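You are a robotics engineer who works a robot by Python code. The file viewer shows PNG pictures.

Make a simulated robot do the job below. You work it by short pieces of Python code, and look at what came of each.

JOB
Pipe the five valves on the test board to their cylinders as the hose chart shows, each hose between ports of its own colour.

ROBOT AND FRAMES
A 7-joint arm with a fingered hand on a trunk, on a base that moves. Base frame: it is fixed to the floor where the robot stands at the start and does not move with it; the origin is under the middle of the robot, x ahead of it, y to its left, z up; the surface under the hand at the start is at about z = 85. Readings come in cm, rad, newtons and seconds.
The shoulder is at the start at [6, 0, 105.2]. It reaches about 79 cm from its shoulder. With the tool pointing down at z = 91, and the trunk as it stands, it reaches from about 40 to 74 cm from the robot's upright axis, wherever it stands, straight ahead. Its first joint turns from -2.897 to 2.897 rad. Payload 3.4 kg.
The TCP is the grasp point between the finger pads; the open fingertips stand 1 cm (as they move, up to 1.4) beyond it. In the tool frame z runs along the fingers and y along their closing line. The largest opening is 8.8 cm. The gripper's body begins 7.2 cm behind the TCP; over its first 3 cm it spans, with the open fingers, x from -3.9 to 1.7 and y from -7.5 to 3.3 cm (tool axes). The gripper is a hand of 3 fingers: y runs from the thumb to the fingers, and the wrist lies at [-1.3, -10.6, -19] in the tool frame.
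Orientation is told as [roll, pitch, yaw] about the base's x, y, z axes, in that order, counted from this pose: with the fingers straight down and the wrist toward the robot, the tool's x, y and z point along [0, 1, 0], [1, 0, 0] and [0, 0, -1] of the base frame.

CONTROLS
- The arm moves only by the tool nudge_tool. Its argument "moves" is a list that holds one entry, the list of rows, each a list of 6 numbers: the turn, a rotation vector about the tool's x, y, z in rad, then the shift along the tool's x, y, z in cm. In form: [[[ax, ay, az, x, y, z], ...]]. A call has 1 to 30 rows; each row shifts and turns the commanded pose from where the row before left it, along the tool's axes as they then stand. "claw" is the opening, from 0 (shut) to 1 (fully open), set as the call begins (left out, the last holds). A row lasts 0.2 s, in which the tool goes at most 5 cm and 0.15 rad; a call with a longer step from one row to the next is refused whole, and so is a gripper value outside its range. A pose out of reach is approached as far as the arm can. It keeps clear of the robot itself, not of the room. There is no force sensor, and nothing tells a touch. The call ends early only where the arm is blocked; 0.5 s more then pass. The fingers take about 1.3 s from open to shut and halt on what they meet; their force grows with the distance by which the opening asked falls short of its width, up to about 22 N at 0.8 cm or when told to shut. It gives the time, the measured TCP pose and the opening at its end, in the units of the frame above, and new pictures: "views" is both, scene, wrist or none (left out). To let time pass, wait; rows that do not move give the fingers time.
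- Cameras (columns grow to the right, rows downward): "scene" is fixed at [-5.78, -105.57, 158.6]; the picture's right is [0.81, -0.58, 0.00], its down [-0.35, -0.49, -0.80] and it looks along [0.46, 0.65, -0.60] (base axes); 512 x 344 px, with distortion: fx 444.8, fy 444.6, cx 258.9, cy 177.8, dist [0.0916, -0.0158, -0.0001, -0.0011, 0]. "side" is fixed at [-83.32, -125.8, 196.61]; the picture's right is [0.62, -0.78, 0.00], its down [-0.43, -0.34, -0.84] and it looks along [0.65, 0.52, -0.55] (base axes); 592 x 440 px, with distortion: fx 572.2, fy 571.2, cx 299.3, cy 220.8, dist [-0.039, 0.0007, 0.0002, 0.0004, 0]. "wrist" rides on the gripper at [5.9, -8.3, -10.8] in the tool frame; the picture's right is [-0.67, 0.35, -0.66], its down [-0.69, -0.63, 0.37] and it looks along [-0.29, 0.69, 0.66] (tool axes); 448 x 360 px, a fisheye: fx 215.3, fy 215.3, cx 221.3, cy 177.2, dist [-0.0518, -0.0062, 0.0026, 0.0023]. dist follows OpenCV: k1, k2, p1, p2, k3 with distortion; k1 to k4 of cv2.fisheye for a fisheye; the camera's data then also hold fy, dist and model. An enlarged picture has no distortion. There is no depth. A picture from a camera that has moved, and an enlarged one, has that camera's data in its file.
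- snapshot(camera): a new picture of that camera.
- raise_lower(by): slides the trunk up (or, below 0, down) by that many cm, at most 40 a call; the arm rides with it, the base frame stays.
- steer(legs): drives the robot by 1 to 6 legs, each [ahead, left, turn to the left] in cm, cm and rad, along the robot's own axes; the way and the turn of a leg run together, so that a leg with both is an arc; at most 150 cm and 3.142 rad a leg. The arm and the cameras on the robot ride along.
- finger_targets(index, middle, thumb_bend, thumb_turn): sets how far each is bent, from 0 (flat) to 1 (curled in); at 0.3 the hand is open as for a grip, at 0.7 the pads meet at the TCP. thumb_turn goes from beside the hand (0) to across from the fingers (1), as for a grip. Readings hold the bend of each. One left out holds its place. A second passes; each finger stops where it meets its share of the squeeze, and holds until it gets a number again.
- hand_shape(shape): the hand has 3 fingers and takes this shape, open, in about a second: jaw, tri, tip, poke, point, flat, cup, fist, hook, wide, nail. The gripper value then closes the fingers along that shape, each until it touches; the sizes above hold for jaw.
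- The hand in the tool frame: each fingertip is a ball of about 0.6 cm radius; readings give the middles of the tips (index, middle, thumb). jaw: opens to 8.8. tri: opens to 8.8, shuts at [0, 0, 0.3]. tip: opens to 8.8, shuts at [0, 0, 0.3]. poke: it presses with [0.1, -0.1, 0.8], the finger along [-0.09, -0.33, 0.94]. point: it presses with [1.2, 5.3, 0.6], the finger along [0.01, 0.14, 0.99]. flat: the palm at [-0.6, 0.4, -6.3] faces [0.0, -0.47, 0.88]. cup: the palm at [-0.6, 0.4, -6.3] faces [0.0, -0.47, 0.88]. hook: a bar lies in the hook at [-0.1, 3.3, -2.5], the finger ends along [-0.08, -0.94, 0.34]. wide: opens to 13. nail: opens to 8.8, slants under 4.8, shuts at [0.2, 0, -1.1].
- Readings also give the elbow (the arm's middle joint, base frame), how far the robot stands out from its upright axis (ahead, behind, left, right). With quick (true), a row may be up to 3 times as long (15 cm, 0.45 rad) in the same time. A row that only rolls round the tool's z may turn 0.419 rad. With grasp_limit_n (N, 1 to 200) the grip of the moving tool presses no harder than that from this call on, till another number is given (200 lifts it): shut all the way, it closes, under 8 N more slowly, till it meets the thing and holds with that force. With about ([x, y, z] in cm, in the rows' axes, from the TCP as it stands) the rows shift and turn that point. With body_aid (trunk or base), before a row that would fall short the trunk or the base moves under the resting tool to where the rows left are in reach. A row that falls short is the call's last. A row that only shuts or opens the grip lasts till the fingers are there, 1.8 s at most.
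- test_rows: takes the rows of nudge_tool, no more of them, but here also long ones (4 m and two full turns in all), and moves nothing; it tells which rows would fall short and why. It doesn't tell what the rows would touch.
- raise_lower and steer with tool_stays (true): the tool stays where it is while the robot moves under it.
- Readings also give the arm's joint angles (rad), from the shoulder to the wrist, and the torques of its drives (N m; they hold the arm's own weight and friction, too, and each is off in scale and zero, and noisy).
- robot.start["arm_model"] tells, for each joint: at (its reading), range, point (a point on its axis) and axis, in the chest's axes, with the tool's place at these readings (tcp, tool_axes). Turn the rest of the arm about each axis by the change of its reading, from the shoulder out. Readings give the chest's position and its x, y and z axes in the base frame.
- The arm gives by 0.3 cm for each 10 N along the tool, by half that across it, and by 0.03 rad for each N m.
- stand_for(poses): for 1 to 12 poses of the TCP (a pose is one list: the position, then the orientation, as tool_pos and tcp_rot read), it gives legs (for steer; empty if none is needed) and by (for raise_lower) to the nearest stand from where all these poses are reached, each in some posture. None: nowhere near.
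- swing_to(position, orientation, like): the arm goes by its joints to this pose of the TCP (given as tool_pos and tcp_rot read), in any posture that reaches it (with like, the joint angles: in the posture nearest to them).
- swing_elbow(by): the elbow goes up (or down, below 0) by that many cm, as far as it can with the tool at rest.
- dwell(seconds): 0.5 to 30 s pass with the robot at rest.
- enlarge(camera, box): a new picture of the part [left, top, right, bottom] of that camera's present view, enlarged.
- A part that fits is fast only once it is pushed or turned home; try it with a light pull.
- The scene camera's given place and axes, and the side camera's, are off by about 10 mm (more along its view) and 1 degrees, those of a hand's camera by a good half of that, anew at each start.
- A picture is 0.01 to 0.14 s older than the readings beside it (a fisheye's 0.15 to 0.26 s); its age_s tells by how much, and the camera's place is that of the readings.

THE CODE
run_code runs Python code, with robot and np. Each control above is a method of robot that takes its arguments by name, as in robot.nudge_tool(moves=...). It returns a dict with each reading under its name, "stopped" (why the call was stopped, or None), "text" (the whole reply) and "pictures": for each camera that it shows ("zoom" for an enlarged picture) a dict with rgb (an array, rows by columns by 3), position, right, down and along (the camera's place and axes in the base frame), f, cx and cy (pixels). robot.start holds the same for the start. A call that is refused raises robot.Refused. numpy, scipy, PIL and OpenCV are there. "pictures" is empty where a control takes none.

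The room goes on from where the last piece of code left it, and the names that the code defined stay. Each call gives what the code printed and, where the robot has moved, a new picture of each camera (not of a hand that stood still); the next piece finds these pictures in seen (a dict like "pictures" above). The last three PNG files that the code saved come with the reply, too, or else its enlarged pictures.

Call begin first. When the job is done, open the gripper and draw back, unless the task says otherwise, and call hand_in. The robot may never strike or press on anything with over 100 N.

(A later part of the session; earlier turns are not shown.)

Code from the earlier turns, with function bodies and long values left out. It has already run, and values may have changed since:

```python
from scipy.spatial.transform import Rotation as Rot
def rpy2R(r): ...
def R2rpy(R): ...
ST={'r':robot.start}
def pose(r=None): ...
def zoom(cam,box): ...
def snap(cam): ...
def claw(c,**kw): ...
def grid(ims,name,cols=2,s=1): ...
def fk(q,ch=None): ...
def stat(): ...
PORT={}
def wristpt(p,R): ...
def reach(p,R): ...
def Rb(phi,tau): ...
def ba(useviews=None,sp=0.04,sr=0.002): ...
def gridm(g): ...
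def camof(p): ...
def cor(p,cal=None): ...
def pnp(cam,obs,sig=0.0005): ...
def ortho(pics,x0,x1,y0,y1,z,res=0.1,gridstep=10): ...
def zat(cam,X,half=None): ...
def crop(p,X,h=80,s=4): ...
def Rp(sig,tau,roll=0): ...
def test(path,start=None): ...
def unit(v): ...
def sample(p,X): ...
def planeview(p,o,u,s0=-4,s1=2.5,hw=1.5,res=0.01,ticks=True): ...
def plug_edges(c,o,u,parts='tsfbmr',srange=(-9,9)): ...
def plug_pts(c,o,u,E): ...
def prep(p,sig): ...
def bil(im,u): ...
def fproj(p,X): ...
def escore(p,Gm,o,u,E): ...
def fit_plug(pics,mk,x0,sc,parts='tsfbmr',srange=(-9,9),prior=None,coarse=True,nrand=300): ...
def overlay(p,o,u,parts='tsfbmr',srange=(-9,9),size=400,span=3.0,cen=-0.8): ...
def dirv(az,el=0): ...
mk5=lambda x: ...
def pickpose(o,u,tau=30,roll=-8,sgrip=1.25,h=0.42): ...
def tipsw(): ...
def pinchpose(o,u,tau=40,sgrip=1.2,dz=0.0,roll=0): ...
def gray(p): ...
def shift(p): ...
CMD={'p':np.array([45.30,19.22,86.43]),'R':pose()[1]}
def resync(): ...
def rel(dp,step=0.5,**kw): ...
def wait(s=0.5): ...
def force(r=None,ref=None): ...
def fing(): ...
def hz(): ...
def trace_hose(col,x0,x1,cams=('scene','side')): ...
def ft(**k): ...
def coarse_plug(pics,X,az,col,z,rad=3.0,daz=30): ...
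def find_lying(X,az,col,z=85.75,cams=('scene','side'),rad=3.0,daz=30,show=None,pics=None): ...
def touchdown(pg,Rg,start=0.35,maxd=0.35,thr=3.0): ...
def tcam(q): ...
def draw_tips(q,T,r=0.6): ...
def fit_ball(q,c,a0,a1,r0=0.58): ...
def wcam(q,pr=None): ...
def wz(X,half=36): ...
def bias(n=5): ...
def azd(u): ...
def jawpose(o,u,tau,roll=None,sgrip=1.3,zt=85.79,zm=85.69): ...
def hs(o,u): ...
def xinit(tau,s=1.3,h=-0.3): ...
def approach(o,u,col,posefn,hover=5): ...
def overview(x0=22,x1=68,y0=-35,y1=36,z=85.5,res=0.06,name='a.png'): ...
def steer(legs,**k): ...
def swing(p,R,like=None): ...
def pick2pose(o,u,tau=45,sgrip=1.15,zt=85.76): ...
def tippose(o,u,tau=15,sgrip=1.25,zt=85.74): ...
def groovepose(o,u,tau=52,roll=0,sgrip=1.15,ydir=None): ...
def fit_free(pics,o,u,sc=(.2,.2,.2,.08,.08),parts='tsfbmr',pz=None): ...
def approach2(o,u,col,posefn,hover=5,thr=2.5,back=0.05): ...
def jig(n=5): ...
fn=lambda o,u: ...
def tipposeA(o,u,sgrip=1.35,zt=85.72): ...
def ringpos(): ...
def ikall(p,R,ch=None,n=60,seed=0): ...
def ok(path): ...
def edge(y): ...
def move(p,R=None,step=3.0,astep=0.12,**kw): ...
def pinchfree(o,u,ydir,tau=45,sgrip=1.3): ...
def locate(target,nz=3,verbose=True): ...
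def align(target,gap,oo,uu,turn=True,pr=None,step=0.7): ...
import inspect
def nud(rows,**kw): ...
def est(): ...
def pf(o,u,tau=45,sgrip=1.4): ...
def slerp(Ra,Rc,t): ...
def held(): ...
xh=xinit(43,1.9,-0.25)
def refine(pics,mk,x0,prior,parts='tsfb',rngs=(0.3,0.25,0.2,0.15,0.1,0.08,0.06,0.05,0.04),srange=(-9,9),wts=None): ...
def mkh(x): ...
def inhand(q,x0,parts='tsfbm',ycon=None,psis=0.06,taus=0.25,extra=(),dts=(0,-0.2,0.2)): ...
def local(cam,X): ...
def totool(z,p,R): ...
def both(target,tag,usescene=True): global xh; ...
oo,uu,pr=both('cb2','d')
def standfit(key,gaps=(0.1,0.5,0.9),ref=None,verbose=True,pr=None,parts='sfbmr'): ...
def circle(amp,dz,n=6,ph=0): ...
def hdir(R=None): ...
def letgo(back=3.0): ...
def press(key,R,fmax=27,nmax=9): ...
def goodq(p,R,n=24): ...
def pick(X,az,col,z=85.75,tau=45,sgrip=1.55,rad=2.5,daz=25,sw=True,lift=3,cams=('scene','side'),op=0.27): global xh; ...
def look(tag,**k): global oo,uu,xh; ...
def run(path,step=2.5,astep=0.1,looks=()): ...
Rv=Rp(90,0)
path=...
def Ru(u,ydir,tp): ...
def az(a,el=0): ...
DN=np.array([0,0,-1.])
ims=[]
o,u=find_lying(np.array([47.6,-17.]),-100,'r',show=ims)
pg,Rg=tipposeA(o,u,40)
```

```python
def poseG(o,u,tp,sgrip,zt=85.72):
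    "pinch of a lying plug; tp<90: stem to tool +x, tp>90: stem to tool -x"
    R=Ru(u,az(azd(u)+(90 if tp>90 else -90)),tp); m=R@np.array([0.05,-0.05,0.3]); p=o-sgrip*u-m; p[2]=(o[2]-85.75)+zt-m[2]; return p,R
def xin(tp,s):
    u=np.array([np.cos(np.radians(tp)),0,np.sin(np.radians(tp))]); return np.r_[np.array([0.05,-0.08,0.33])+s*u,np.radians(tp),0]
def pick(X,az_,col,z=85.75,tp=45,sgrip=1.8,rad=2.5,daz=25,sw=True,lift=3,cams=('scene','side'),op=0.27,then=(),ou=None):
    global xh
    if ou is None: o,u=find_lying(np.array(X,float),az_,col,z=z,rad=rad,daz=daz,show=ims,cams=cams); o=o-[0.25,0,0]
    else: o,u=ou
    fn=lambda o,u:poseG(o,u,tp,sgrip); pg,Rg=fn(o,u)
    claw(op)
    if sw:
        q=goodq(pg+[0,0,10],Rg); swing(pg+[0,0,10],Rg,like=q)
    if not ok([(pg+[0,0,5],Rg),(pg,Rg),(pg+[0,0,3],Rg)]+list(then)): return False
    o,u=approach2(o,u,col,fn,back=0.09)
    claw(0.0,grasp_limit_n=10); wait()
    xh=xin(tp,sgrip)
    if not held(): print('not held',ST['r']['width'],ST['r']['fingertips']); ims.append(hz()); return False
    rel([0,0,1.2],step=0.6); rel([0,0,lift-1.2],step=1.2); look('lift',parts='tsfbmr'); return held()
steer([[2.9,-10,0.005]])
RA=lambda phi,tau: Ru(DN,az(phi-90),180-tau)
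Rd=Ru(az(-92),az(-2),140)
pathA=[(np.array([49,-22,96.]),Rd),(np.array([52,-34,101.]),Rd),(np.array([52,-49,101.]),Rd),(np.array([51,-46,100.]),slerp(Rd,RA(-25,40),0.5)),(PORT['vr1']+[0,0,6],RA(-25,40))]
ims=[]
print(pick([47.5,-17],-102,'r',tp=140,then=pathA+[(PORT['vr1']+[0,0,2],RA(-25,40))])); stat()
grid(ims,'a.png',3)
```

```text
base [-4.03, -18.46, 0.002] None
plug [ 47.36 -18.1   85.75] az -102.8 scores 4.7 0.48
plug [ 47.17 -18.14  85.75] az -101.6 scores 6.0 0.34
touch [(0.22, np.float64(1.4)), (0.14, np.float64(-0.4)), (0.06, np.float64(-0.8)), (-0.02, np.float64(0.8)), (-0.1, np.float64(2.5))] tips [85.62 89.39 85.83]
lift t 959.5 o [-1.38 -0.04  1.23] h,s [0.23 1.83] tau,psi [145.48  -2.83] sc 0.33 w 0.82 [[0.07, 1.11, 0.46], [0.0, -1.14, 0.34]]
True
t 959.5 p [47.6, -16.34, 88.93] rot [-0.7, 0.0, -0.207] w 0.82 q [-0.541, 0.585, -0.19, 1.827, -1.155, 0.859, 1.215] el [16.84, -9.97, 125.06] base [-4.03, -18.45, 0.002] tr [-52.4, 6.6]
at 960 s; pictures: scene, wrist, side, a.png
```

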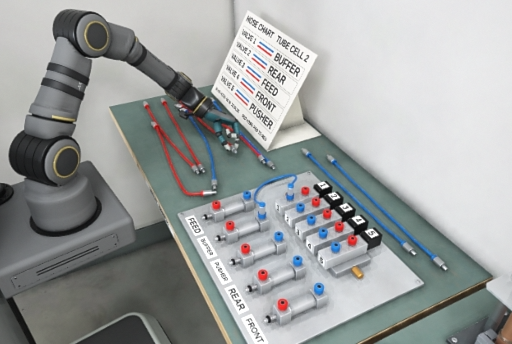

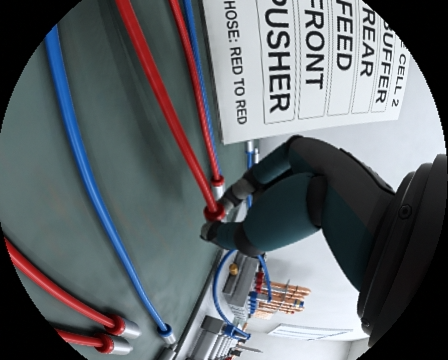

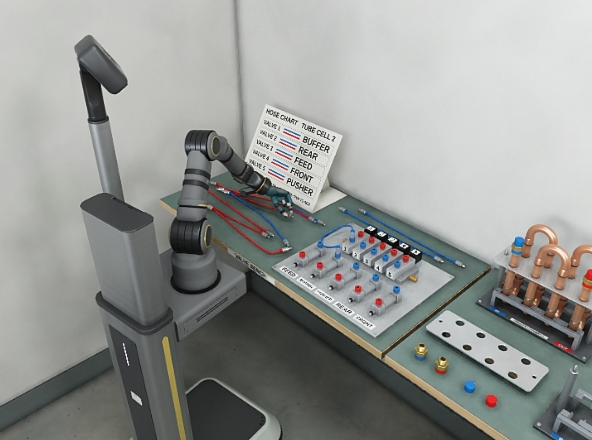

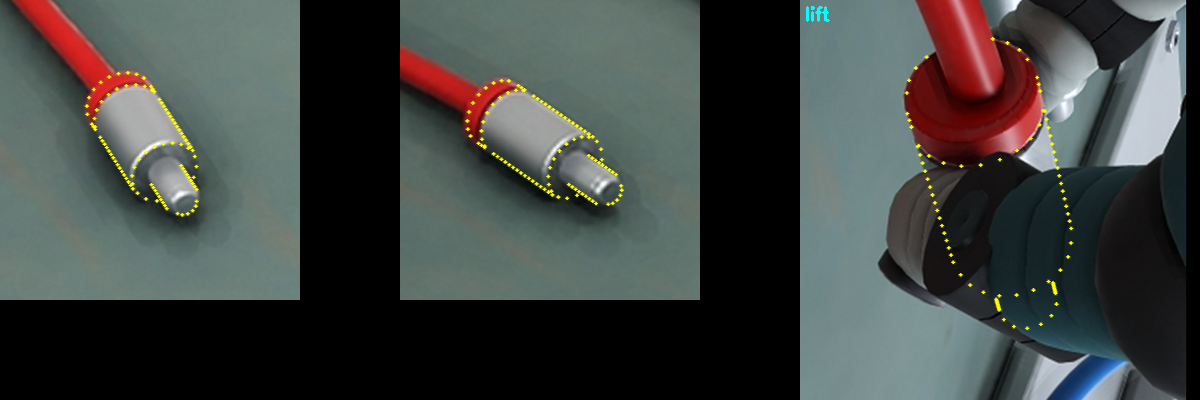

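```python
ims=[]
if ok(pathA):
    g=run(pathA[:3],step=2.0); ims.append(hz()); ims.append(zat('scene',CMD['p']))
    if g: 
        g=run(pathA[3:],step=1.5,astep=0.09); wait(); ims.append(hz()); ims.append(zat('scene',CMD['p']-[0,0,2])); ims.append(zat('side',CMD['p']-[0,0,2]))
    stat(); print(ST['r']['fingertips'])
grid(ims,'a.png',3)
```

```text
t 973.2 p [50.35, -45.19, 97.87] rot [0.874, 0.0, -2.005] w 0.86 q [-0.688, 0.993, -1.297, 1.824, 0.171, 0.288, 2.089] el [21.14, -6.49, 118.63] base [-4.03, -18.45, 0.002] tr [-52.4, 6.6]
[[0.03, 1.06, 0.33], [-0.7, -0.36, -4.69], [0.09, -1.02, 0.3]]
at 973 s; pictures: scene, wrist, side, a.png
```

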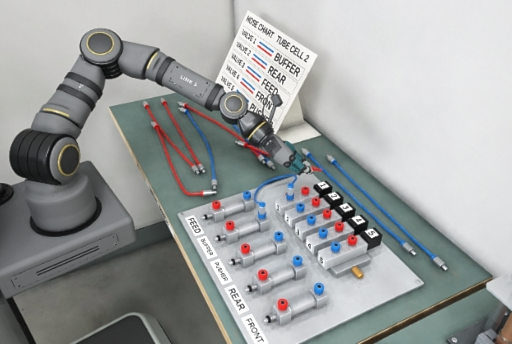

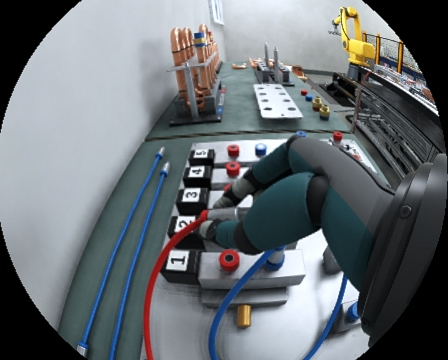

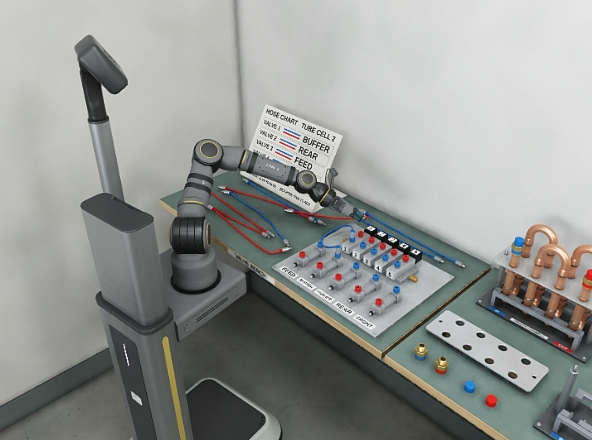

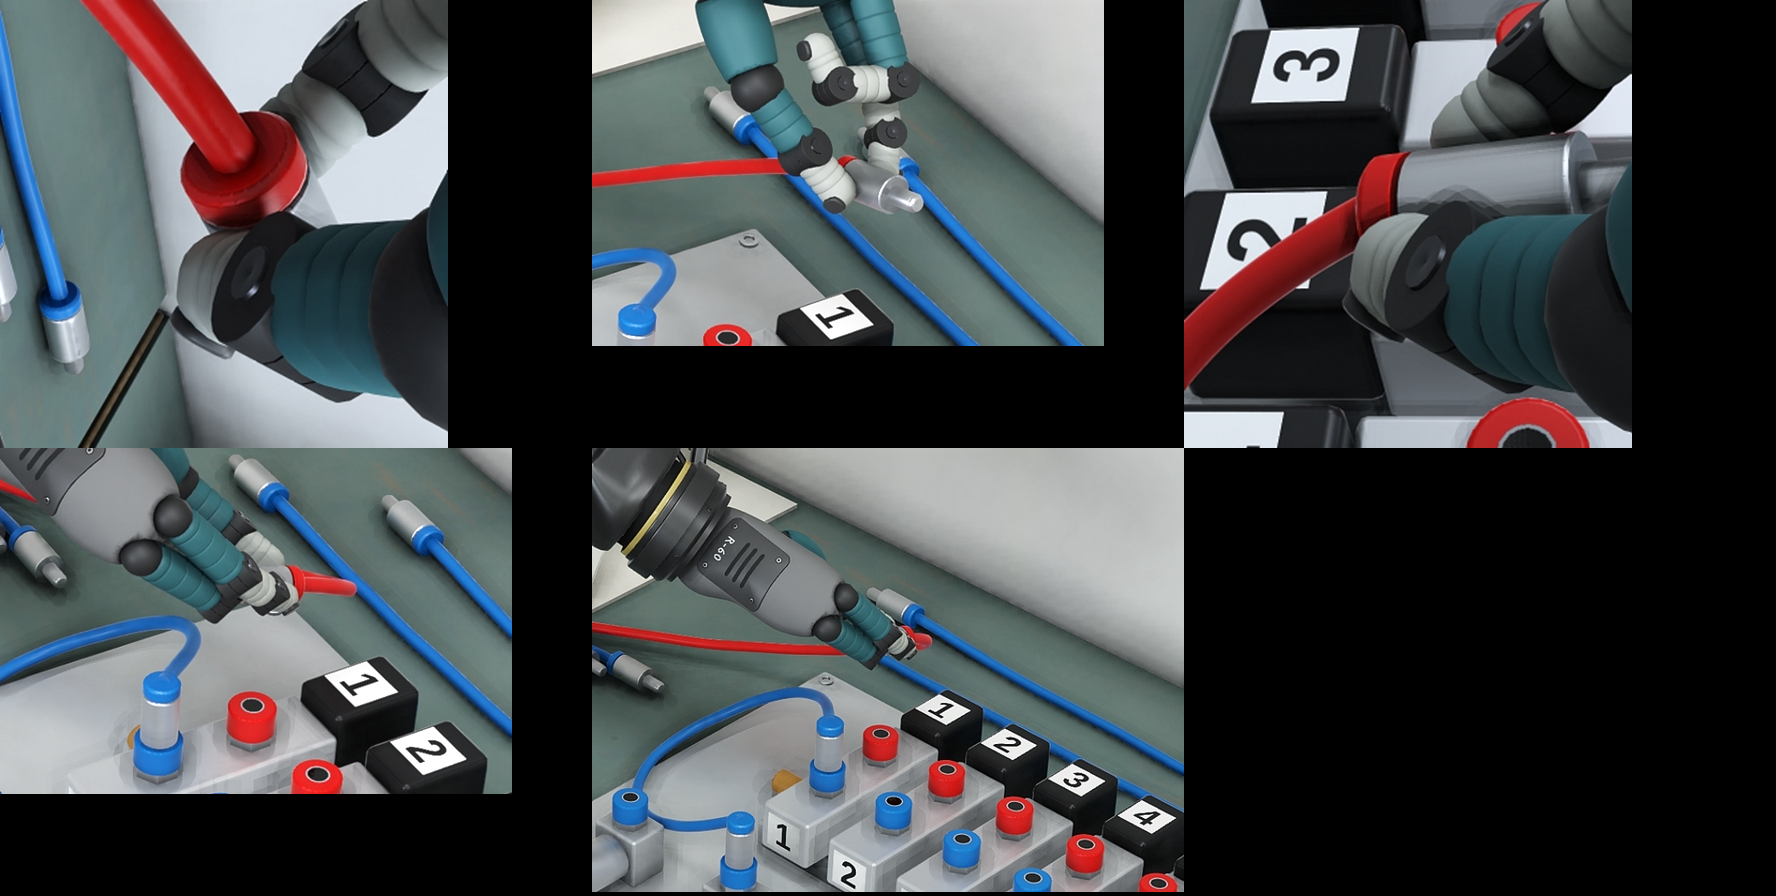

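```python
ims=[]; xh=xin(228,1.6)
def plugw(): p,R=pose(); return R@uu
look('a',parts='sfbmr',taus=0.4); print(plugw()); ims.append(zat('side',CMD['p']))
move(CMD['p']+[0,0,1.5],RA(-25,65),astep=0.08); wait(); xh=xin(np.degrees(xh[3])-12,1.6); look('b',parts='sfbmr',taus=0.4); print(plugw()); ims.append(zat('side',CMD['p']))
wait(3); look('c',parts='sfbmr',taus=0.4); print(plugw()); ims.append(zat('scene',CMD['p']))
grid(ims,'a.png',3)
```

```text
a t 973.2 o [-0.63  0.22 -1.34] h,s [0.11 1.48] tau,psi [248.8    7.04] sc 0.34 w 0.86 [[0.03, 1.06, 0.33], [0.09, -1.02, 0.3]]
[-0.9   0.28  0.32]
b t 975.9 o [-0.44  0.18 -0.82] h,s [0.24 0.9 ] tau,psi [256.64   3.67] sc 0.24 w 0.75 [[0.17, 1.09, 0.25], [-0.07, -1.02, 0.26]]
[-0.59  0.2   0.78]
c t 978.9 o [-0.44  0.27 -0.67] h,s [0.27 0.75] tau,psi [256.8    3.12] sc 0.29 w 0.76 [[0.12, 1.18, 0.4], [-0.04, -0.95, 0.27]]
[-0.59  0.21  0.78]
at 979 s; pictures: scene, wrist, side, a.png
```

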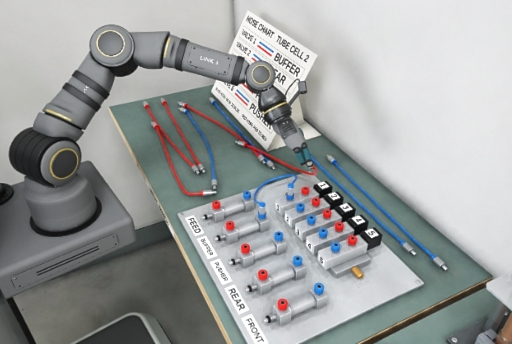

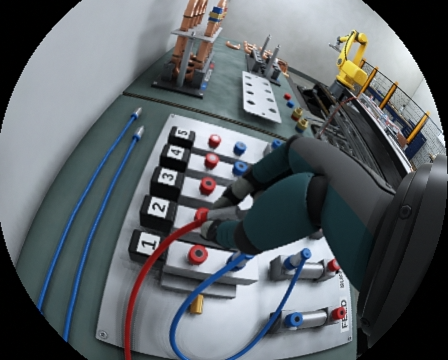

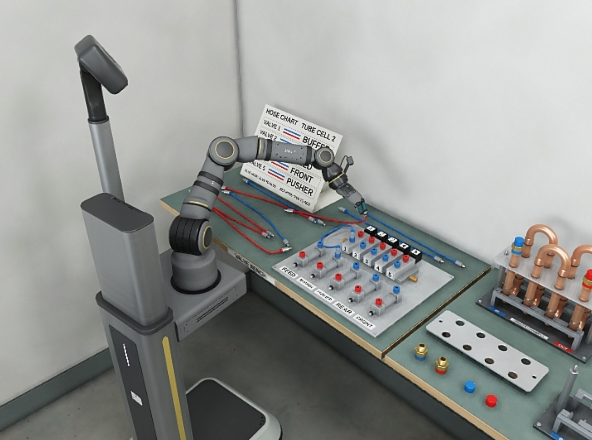

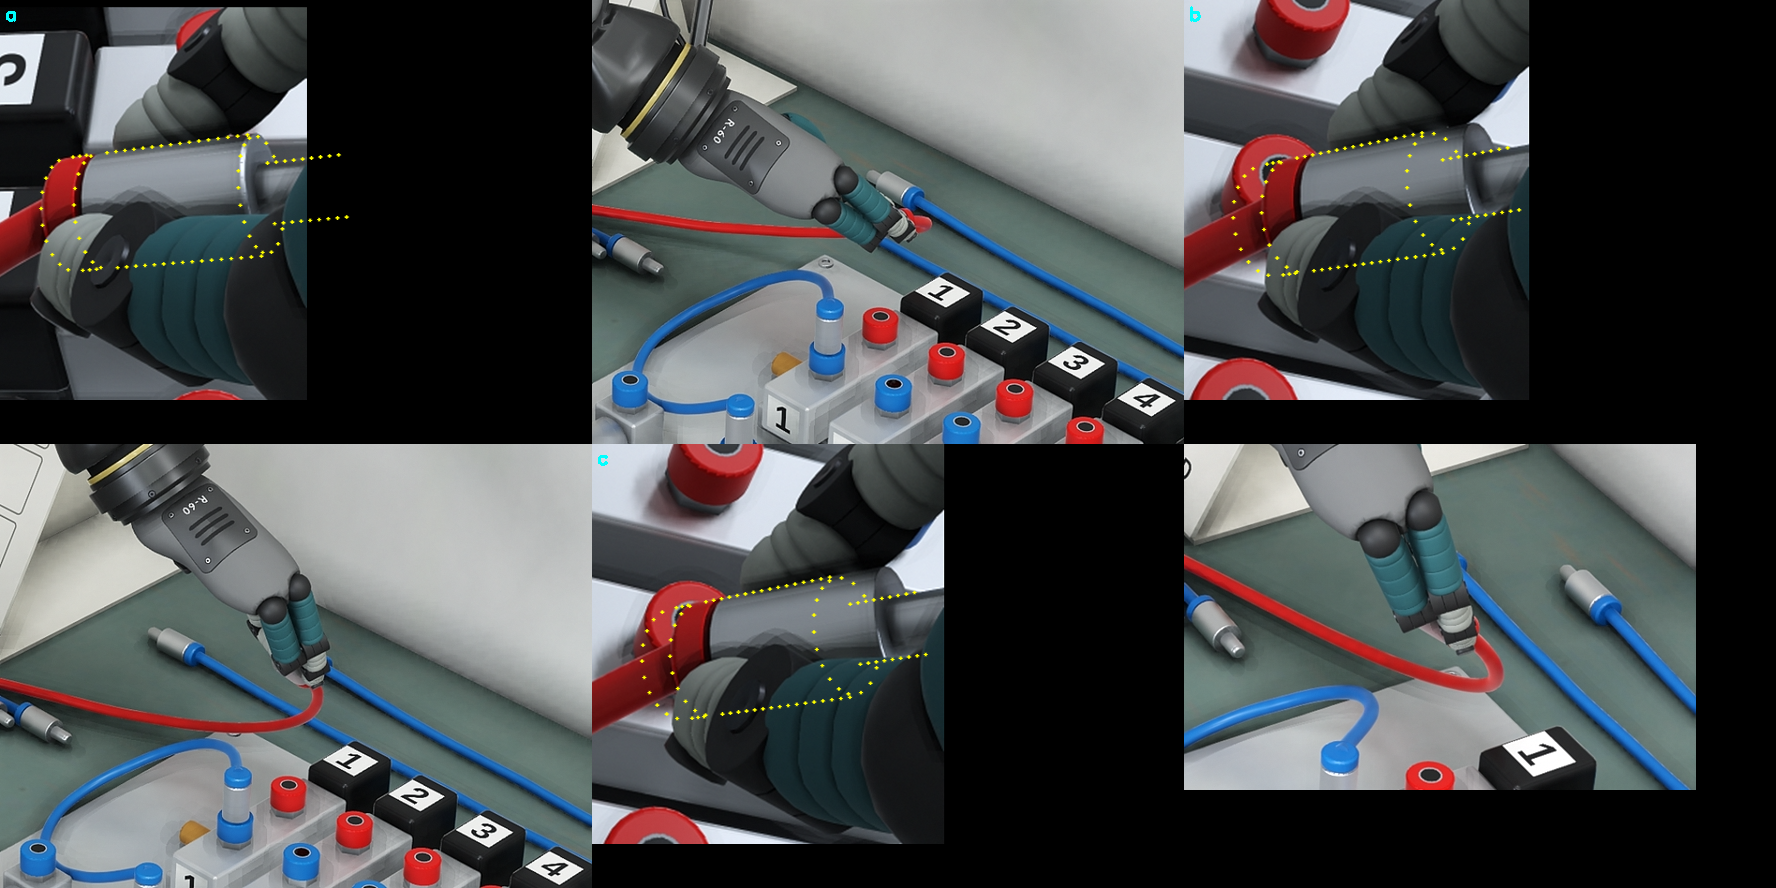

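```python
ims=[]
p0=CMD['p'].copy(); R0=CMD['R'].copy()
path=[(p0+[-2,-6,0.5],R0),(p0+[-4,-11,0.5],R0),(p0+[-2,-5,0],R0),(p0,R0)]
if ok(path):
    for p_,R_ in path:
        r=move(p_,R_,step=1.5); wait(0.6); print(r['width'],r['fingertips']); ims.append(zoom('wrist',[120,150,260,290])); 
        if p_ is path[1][0]: ims.append(zat('scene',CMD['p']+[0,8,-4],55))
    ims.append(zat('scene',CMD['p']+[0,8,-4],55))
grid(ims,'a.png',3)
```

```text
NOT OK: would fall short: row 2 (row 2: the arm is stretched; short by 0.5 cm and 0.0 rad; another posture of the arm reaches the last pose; with body_aid the robot looks for a place from which the rows are in reach)
fingertips at the last pose, as now bent (base frame): [[51.4, -45.2, 99.1], [50.1, -46.0, 104.4], [49.3, -45.3, 99.2]]
Traceback (most recent call last):
  File "code117", line 9, in <module>
    grid(ims,'a.png',3)
    ~~~~^^^^^^^^^^^^^^^
  File "code6", line 15, in grid
    h=max(i.shape[0] for i in ims); w=max(i.shape[1] for i in ims); rows=(len(ims)+cols-1)//cols
ValueError: max() iterable argument is empty
at 979 s; pictures: scene, wrist, side
```

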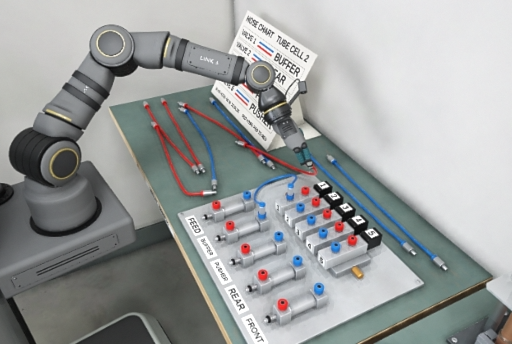

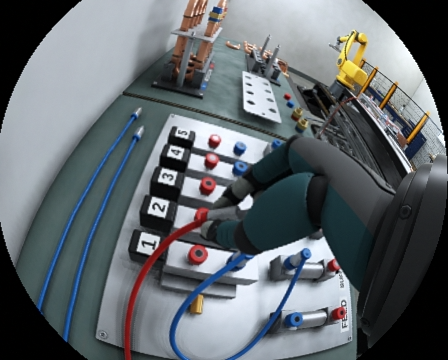

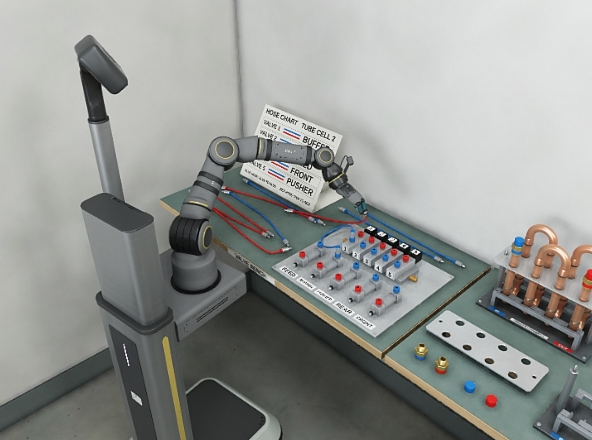

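```python
ims=[]
path=[(p0+[-4,-5,0.5],R0),(p0+[-8,-9.5,0.5],R0),(p0+[-5,-4,0],R0),(p0+[-2,2,0],R0)]
if ok(path):
    for i,(p_,R_) in enumerate(path):
        r=move(p_,R_,step=1.5); wait(0.6); print(r['width'],r['fingertips']); ims.append(zoom('wrist',[120,150,260,290])); 
        if i==1: ims.append(zat('scene',CMD['p']+[0,8,-4],55))
    ims.append(zat('scene',CMD['p']+[0,8,-4],55))
    grid(ims,'a.png',3)
```

```text
NOT OK: would fall short: row 2, 3 (row 2: the arm is stretched; short by 3.2 cm and 0.0 rad; another posture of the arm reaches the last pose; with body_aid the robot looks for a place from which the rows are in reach)
fingertips at the last pose, as now bent (base frame): [[50.5, -47.6, 100.2], [49.1, -48.4, 105.5], [48.4, -47.7, 100.3]]
at 979 s; pictures: scene, wrist, side
```

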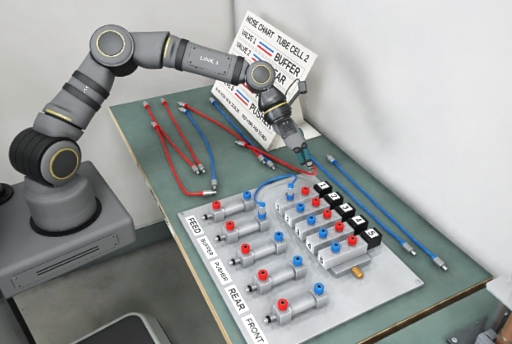

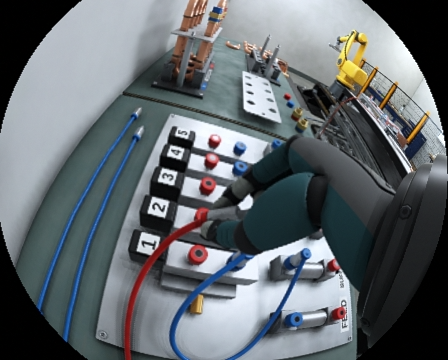

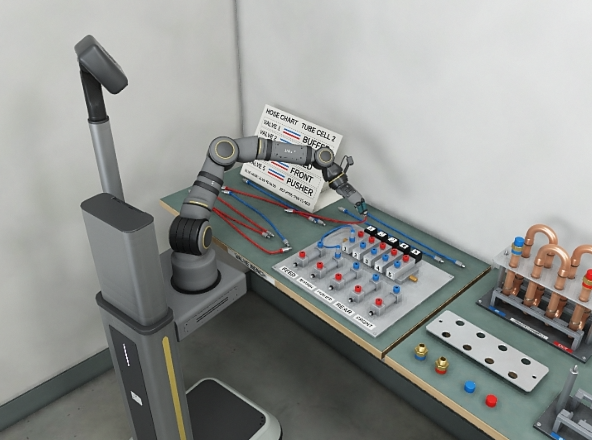

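```python
stat(); ims=[]
for i,d in enumerate(([-1,-6,0],[-1,-5,0],[1,6,0],[1,5,0])):
    r=steer([d]); wait(0.6); print(r['width'],r['fingertips']); ims.append(zoom('wrist',[120,150,260,290])); 
    if i==1: ims.append(zat('scene',CMD['p']+[0,8,-4],55))
ims.append(zat('scene',CMD['p']+[0,8,-4],55))
grid(ims,'a.png',3)
```

```text
t 978.9 p [50.38, -45.23, 99.32] rot [0.44, 0.001, -2.006] w 0.76 q [-0.421, 0.857, -1.121, 1.435, 0.096, 0.845, 1.747] el [21.88, -12.63, 120.69] base [-4.03, -18.45, 0.002] tr [-52.4, 6.6]
base [-5.22, -24.45, -0.002] None
0.75 [[0.12, 1.18, 0.4], [-0.61, -0.21, -4.94], [-0.04, -0.95, 0.27]]
base [-6.05, -29.31, -0.002] None
0.81 [[-0.01, 1.11, 0.46], [-0.77, -0.36, -4.82], [0.15, -0.96, 0.17]]
base [-4.94, -23.21, 0.004] None
0.6 [[0.03, 1.14, 0.39], [-0.7, -0.33, -4.75], [0.01, -1.02, 0.33]]
base [-4.16, -18.15, -0.001] None
0.0 [[0.08, 0.28, 0.34], [-0.78, -0.28, -4.14], [-0.04, -0.41, 0.3]]
at 988 s; pictures: scene, wrist, side, a.png
```

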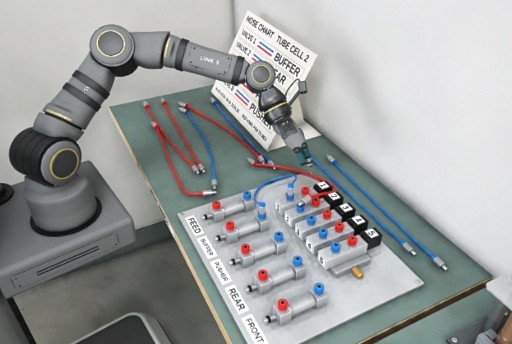

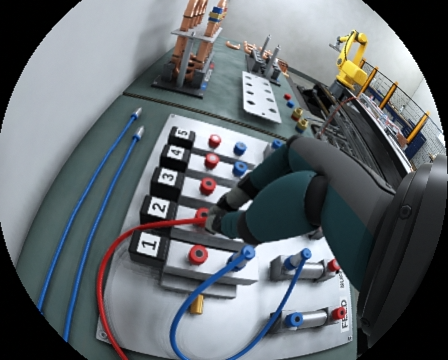

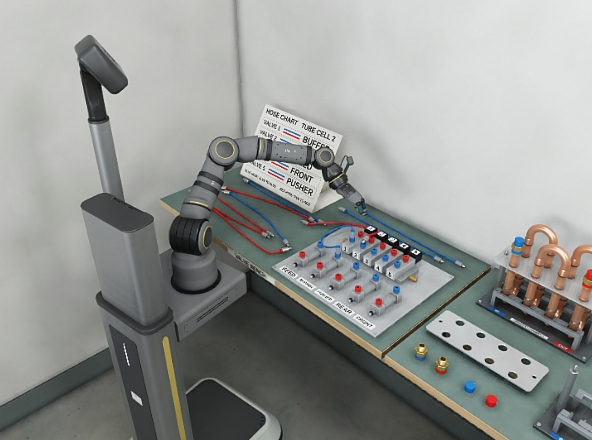

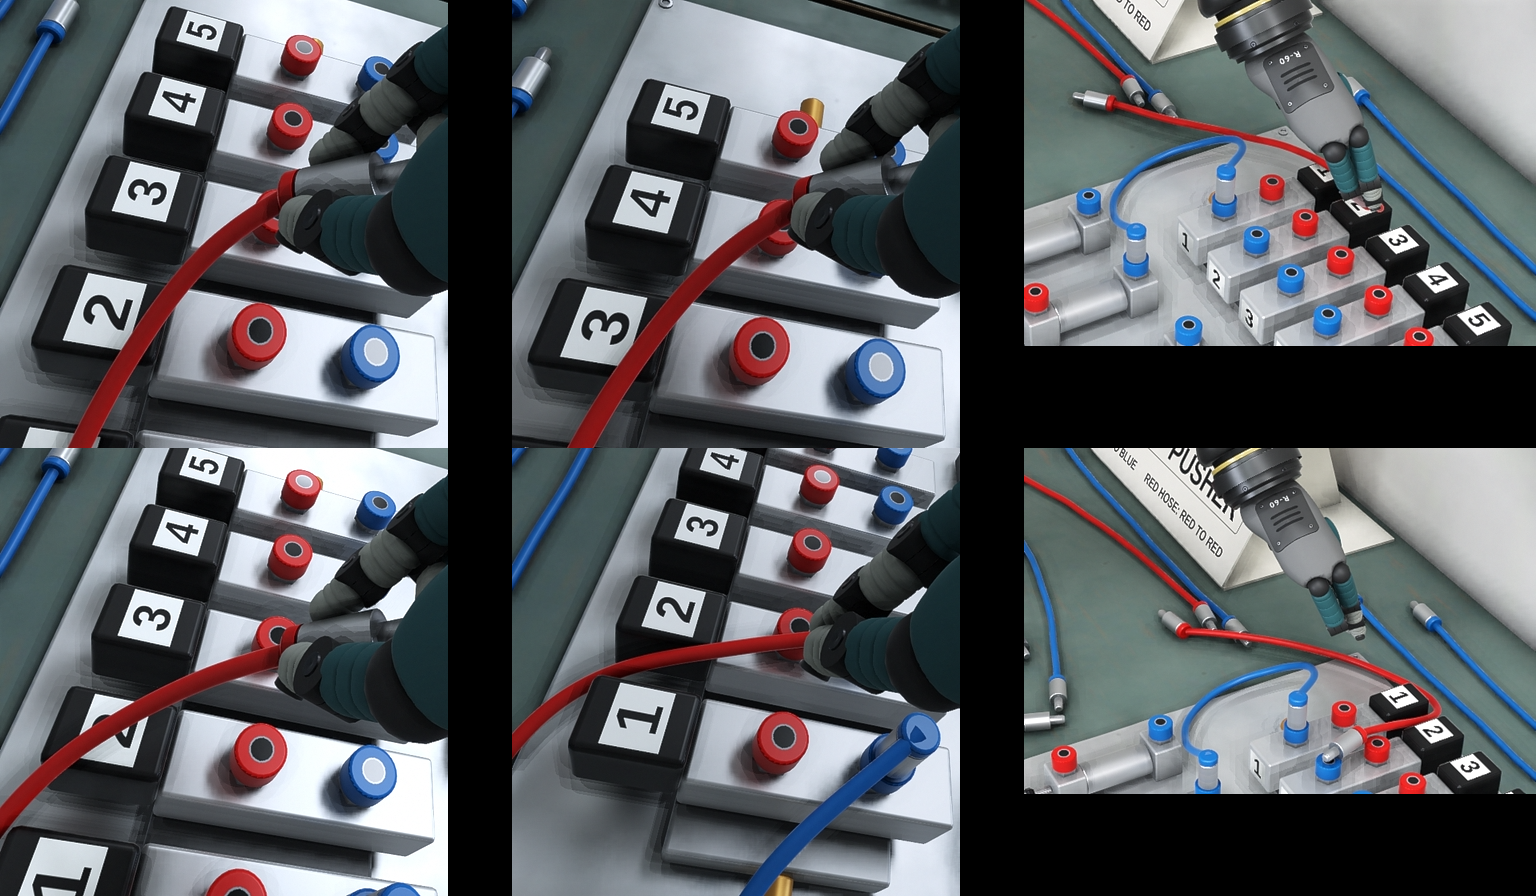

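```python
claw(0.27); 
q=goodq(np.array([45,-5,108.]),Rp(100,40)); print(q)
move(CMD['p']+[-3,3,8],step=3); swing(np.array([45,-5,108.]),Rp(100,40),like=q); stat()
grid([zat('scene',np.array([51,-22,86.])),zat('side',np.array([51,-22,86.])),zat('scene',np.array([50,-48,92.])),zat('side',np.array([50,-48,92.]))],'b.png',2)
overview(26,66,-40,30,85.6,0.07)
```

```text
[ 0.24  0.06  0.2   1.92  1.03  0.82 -0.59]
OFF/STOPPED: None [ 1.57 -3.26  1.01] [-0. -0.  0.] []
t 996.3 p [44.96, -5.01, 107.99] rot [-0.118, -0.234, 2.196] w 2.15 q [0.503, 1.021, 1.302, 0.918, -0.082, 1.752, -1.688] el [23.44, -26.44, 117.99] base [-4.16, -18.15, -0.001] tr [-52.4, 6.6]
at 996 s; pictures: scene, wrist, side, b.png, a.png
```

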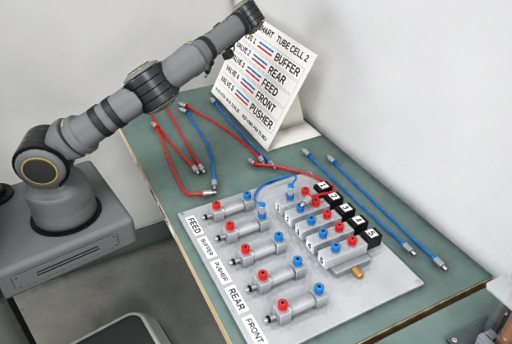

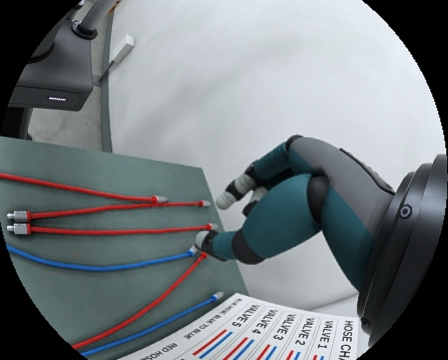

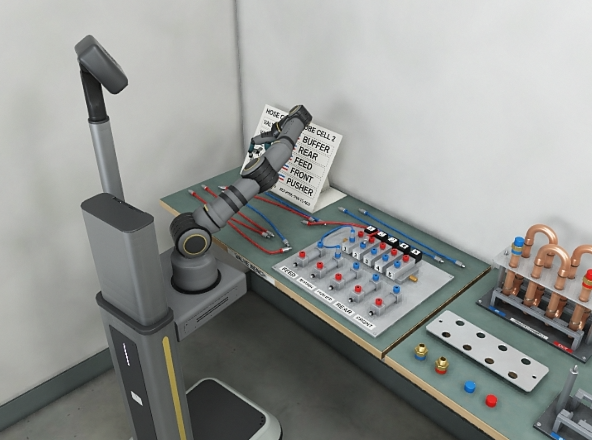

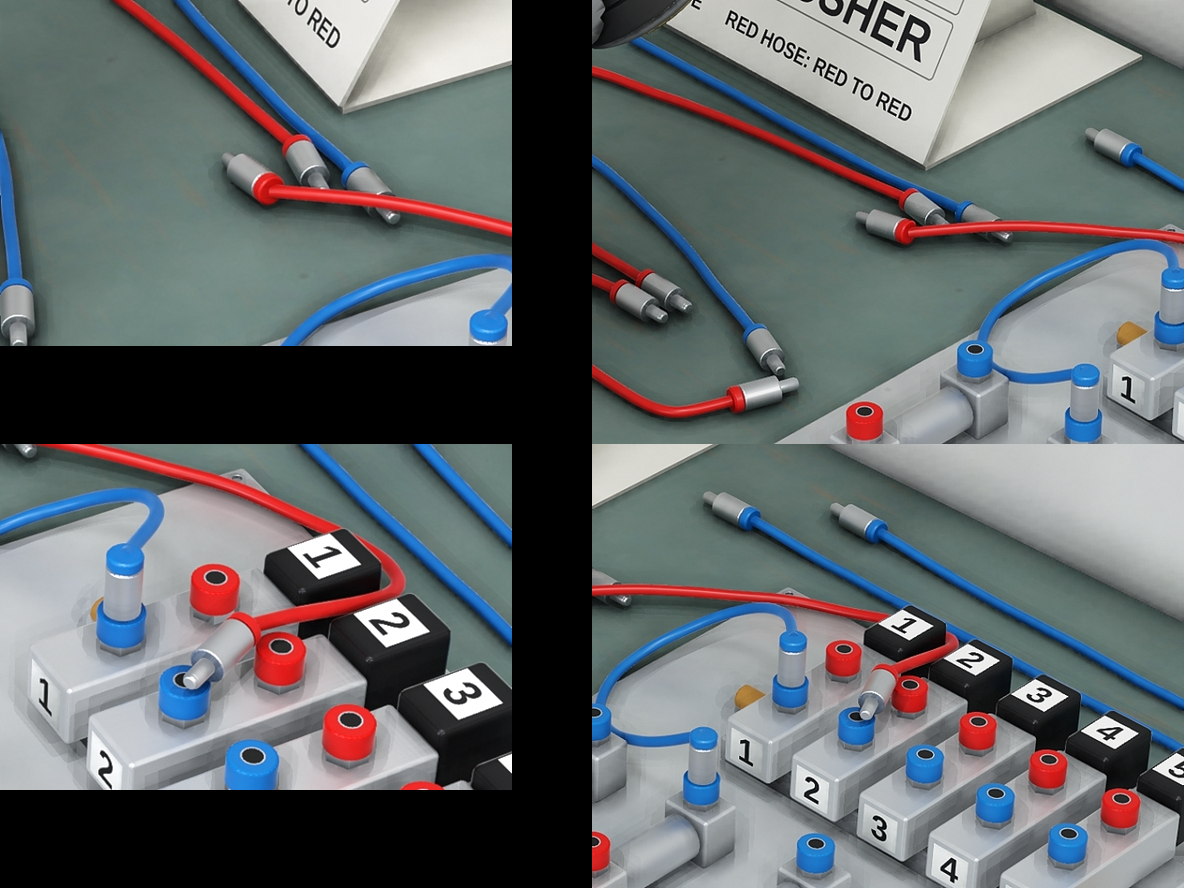

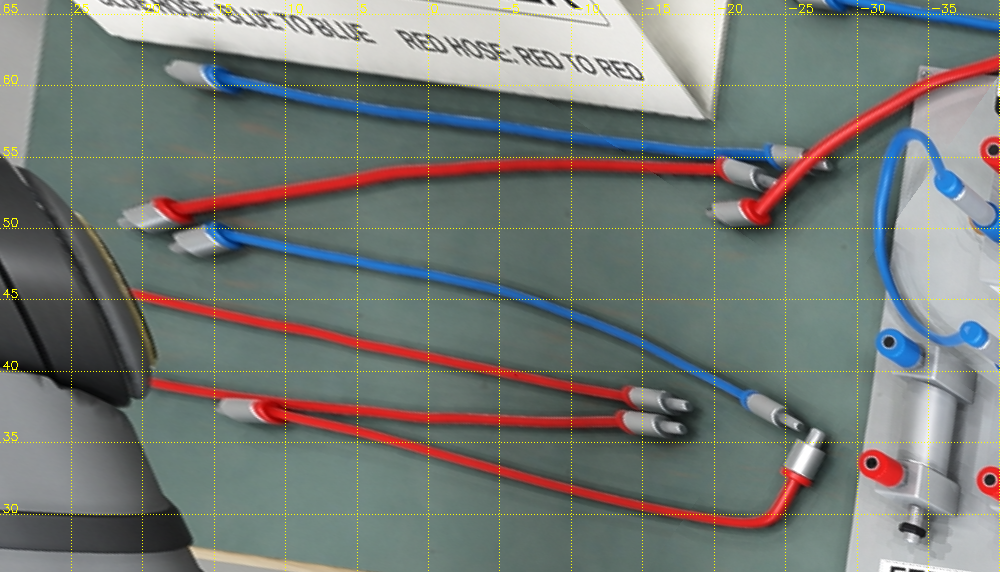

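```python
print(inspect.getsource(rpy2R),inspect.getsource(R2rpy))
R0=np.array([[0,1,0],[1,0,0],[0,0,-1.]]).T
resync(); print(CMD, fk(ST['r']['joint angles'])[:2])
import types,dis
used=set()
def gn(c):
    for i in dis.get_instructions(c):
        if i.opname=='LOAD_GLOBAL': used.add(i.argval)
    for k in c.co_consts:
        if isinstance(k,types.CodeType): gn(k)
for n,f in list(globals().items()):
    if isinstance(f,types.FunctionType) and f.__code__.co_filename.startswith('code'): gn(f.__code__)
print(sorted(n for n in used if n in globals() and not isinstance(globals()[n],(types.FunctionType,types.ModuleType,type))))
print('wrist',wristpt(*pose()))
a=robot.start['pictures']['side']['rgb'][90:230,230:350]; b=snap('side')['rgb'][90:230,230:350]
grid([a,b],'a.png',2,3)
```

```text
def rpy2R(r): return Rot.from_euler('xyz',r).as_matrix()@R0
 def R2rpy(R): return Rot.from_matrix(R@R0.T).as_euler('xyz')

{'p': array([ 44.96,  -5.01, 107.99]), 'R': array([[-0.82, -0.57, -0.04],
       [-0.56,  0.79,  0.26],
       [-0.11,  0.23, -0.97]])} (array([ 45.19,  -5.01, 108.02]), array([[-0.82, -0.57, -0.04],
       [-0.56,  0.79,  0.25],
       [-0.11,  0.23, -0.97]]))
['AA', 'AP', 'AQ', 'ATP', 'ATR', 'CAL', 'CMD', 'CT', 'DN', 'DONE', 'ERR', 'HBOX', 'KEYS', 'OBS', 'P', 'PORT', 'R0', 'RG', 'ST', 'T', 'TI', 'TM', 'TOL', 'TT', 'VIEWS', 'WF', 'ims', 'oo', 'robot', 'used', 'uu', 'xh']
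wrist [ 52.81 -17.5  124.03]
at 996 s; pictures: a.png
```

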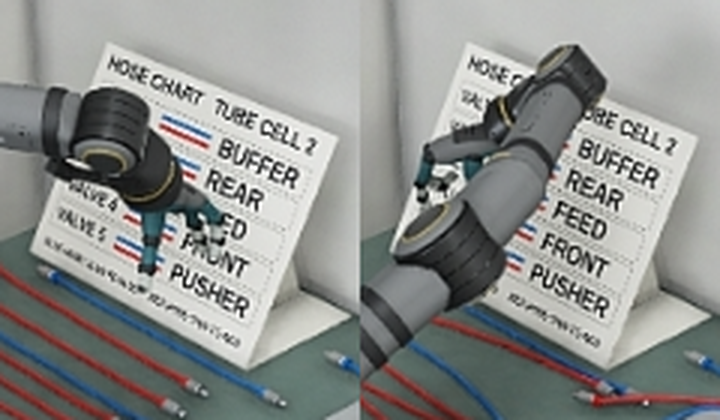

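```python
_R0=R0.copy()
def rpy2R(r): return Rot.from_euler('xyz',r).as_matrix()@_R0
def R2rpy(R): return Rot.from_matrix(R@_R0.T).as_euler('xyz')
move(CMD['p']+[-7,0,2],step=3)
ims=[]
o,u=find_lying(np.array([51,-21.]),88,'r',rad=1.2,show=ims); o=o-[0.25,0,0]
o5,u5=find_lying(np.array([53.6,-22.]),-105,'r',rad=1.0,show=ims); o5=o5-[0.25,0,0]
pg,Rg=poseG(o,u,45,1.9); q=goodq(pg+[0,0,12],Rg); print(q, wristpt(pg,Rg))
swing(pg+[-4,0,16],Rg,like=q); claw(0.24); stat()
if ok([(pg+[0,0,5],Rg),(pg,Rg)]):
    move(pg+[0,0,5],Rg); move(pg+[0,0,2.2],Rg,step=1.5); wait(); ims.append(wz(o-u,45)); print(tipsw())
grid(ims,'a.png',3)
```

```text
plug [ 50.9  -20.76  85.75] az 95.8 scores 5.3 0.37
plug [ 53.4  -23.14  85.75] az -106.8 scores 4.5 0.44
[ 0.47  0.57  0.    1.6   1.16  1.06 -0.96] [ 41.83 -38.24  98.41]
t 1000.2 p [46.85, -22.9, 101.92] rot [0.786, 0.005, 0.104] w 2.02 q [0.63, 0.386, 0.143, 1.742, 1.066, 1.082, -0.901] el [12.76, -25.58, 127.66] base [-4.16, -18.15, -0.001] tr [-52.4, 6.6]
[[ 52.38 -22.46  87.76]
 [ 50.87 -26.1   90.29]
 [ 49.12 -22.78  87.81]]
at 1003 s; pictures: scene, wrist, side, a.png
```

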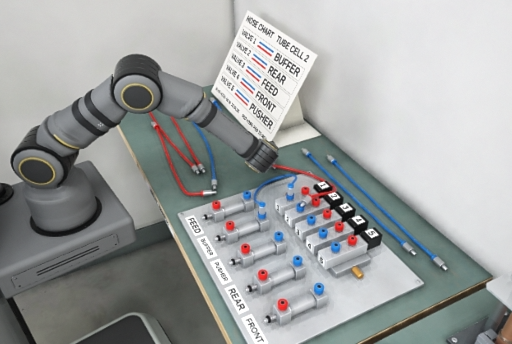

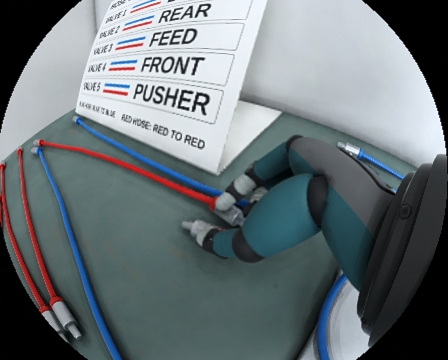

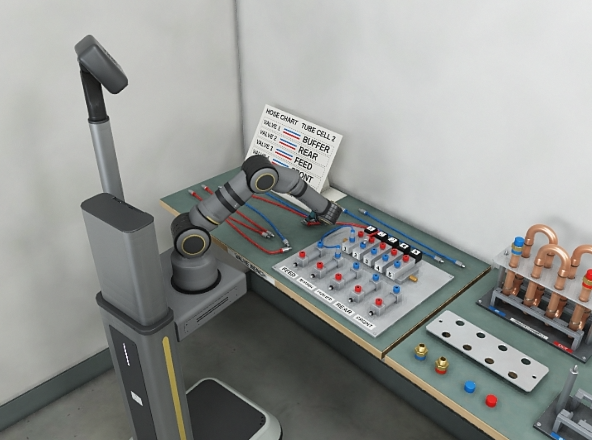

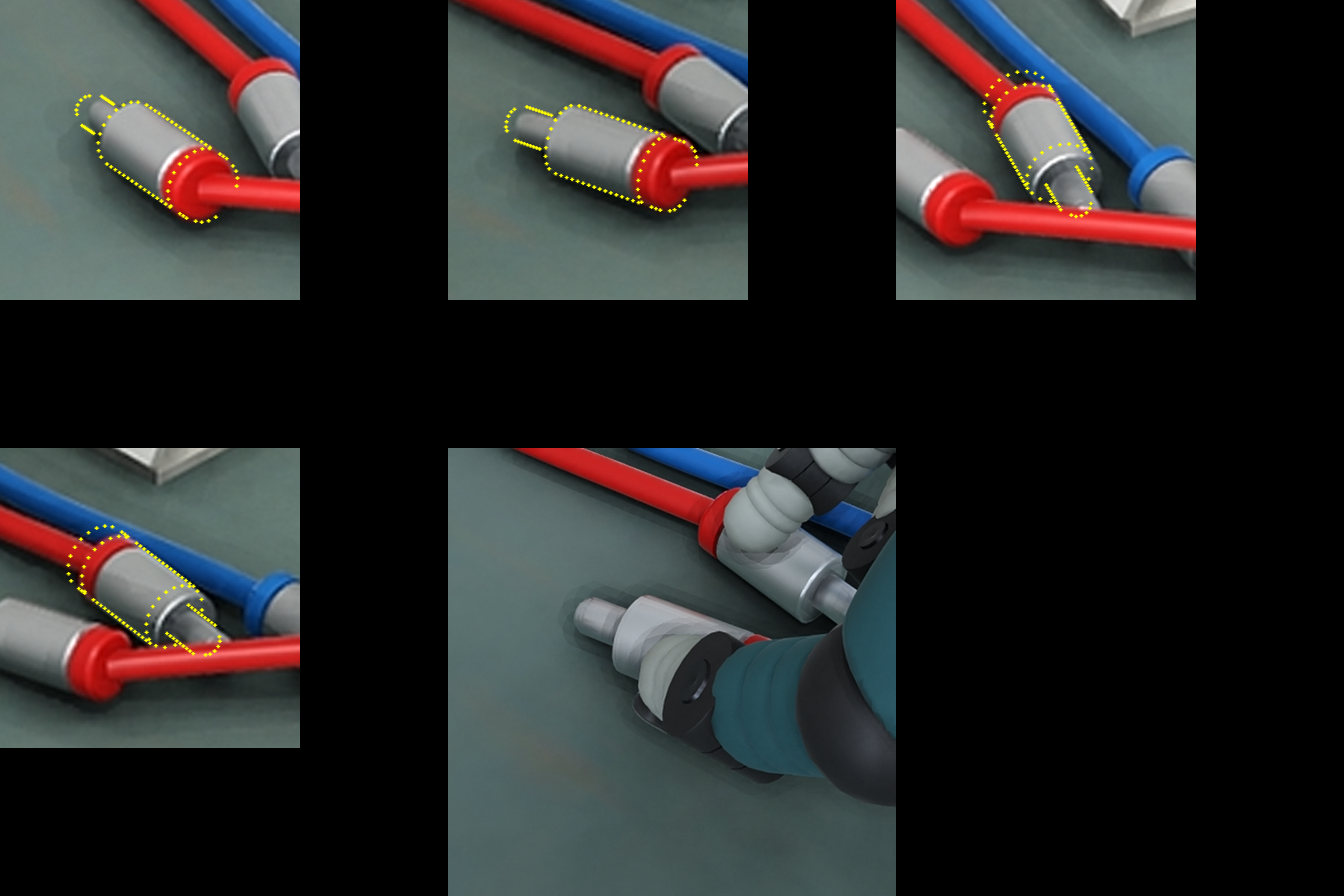

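```python
ims=[]
pg2=pg-bias(3)+[-0.25,0,0]
move(pg2+[0,0,1.3],Rg,step=0.6); r0=move(pg2+[0,0,0.9],Rg,step=0.3)
for z in (0.6,0.4,0.2):
    r=move(pg2+[0,0,z],Rg,step=0.2); print(z,force(r,r0).round(1),tipsw()[[0,2]].round(2).tolist())
wait(); o,u=find_lying(o-1.2*u,azd(u),'r',rad=0.8,daz=10,pics=[wz(o-u*0.8)],show=ims)
pg,Rg=poseG(o,u,45,1.9); print('wanted',pg-bias(3),'now',CMD['p'])
grid(ims+[hz()],'a.png',3)
```

```text
0.6 [-0.3 -0.6 -0.1] [[52.45, -22.62, 86.2], [49.08, -23.03, 86.29]]
0.4 [ 0.2 -0.5  0. ] [[52.18, -22.61, 86.04], [48.87, -22.94, 86.12]]
0.2 [ 0.6 -0.4  2.1] [[52.17, -22.69, 85.84], [48.86, -23.02, 85.91]]
plug [ 50.69 -20.95  85.75] az 92.0 scores 5.4 0.46
wanted [ 50.85 -22.99  85.89] now [ 50.69 -22.94  86.12]
at 1007 s; pictures: scene, wrist, side, a.png
```

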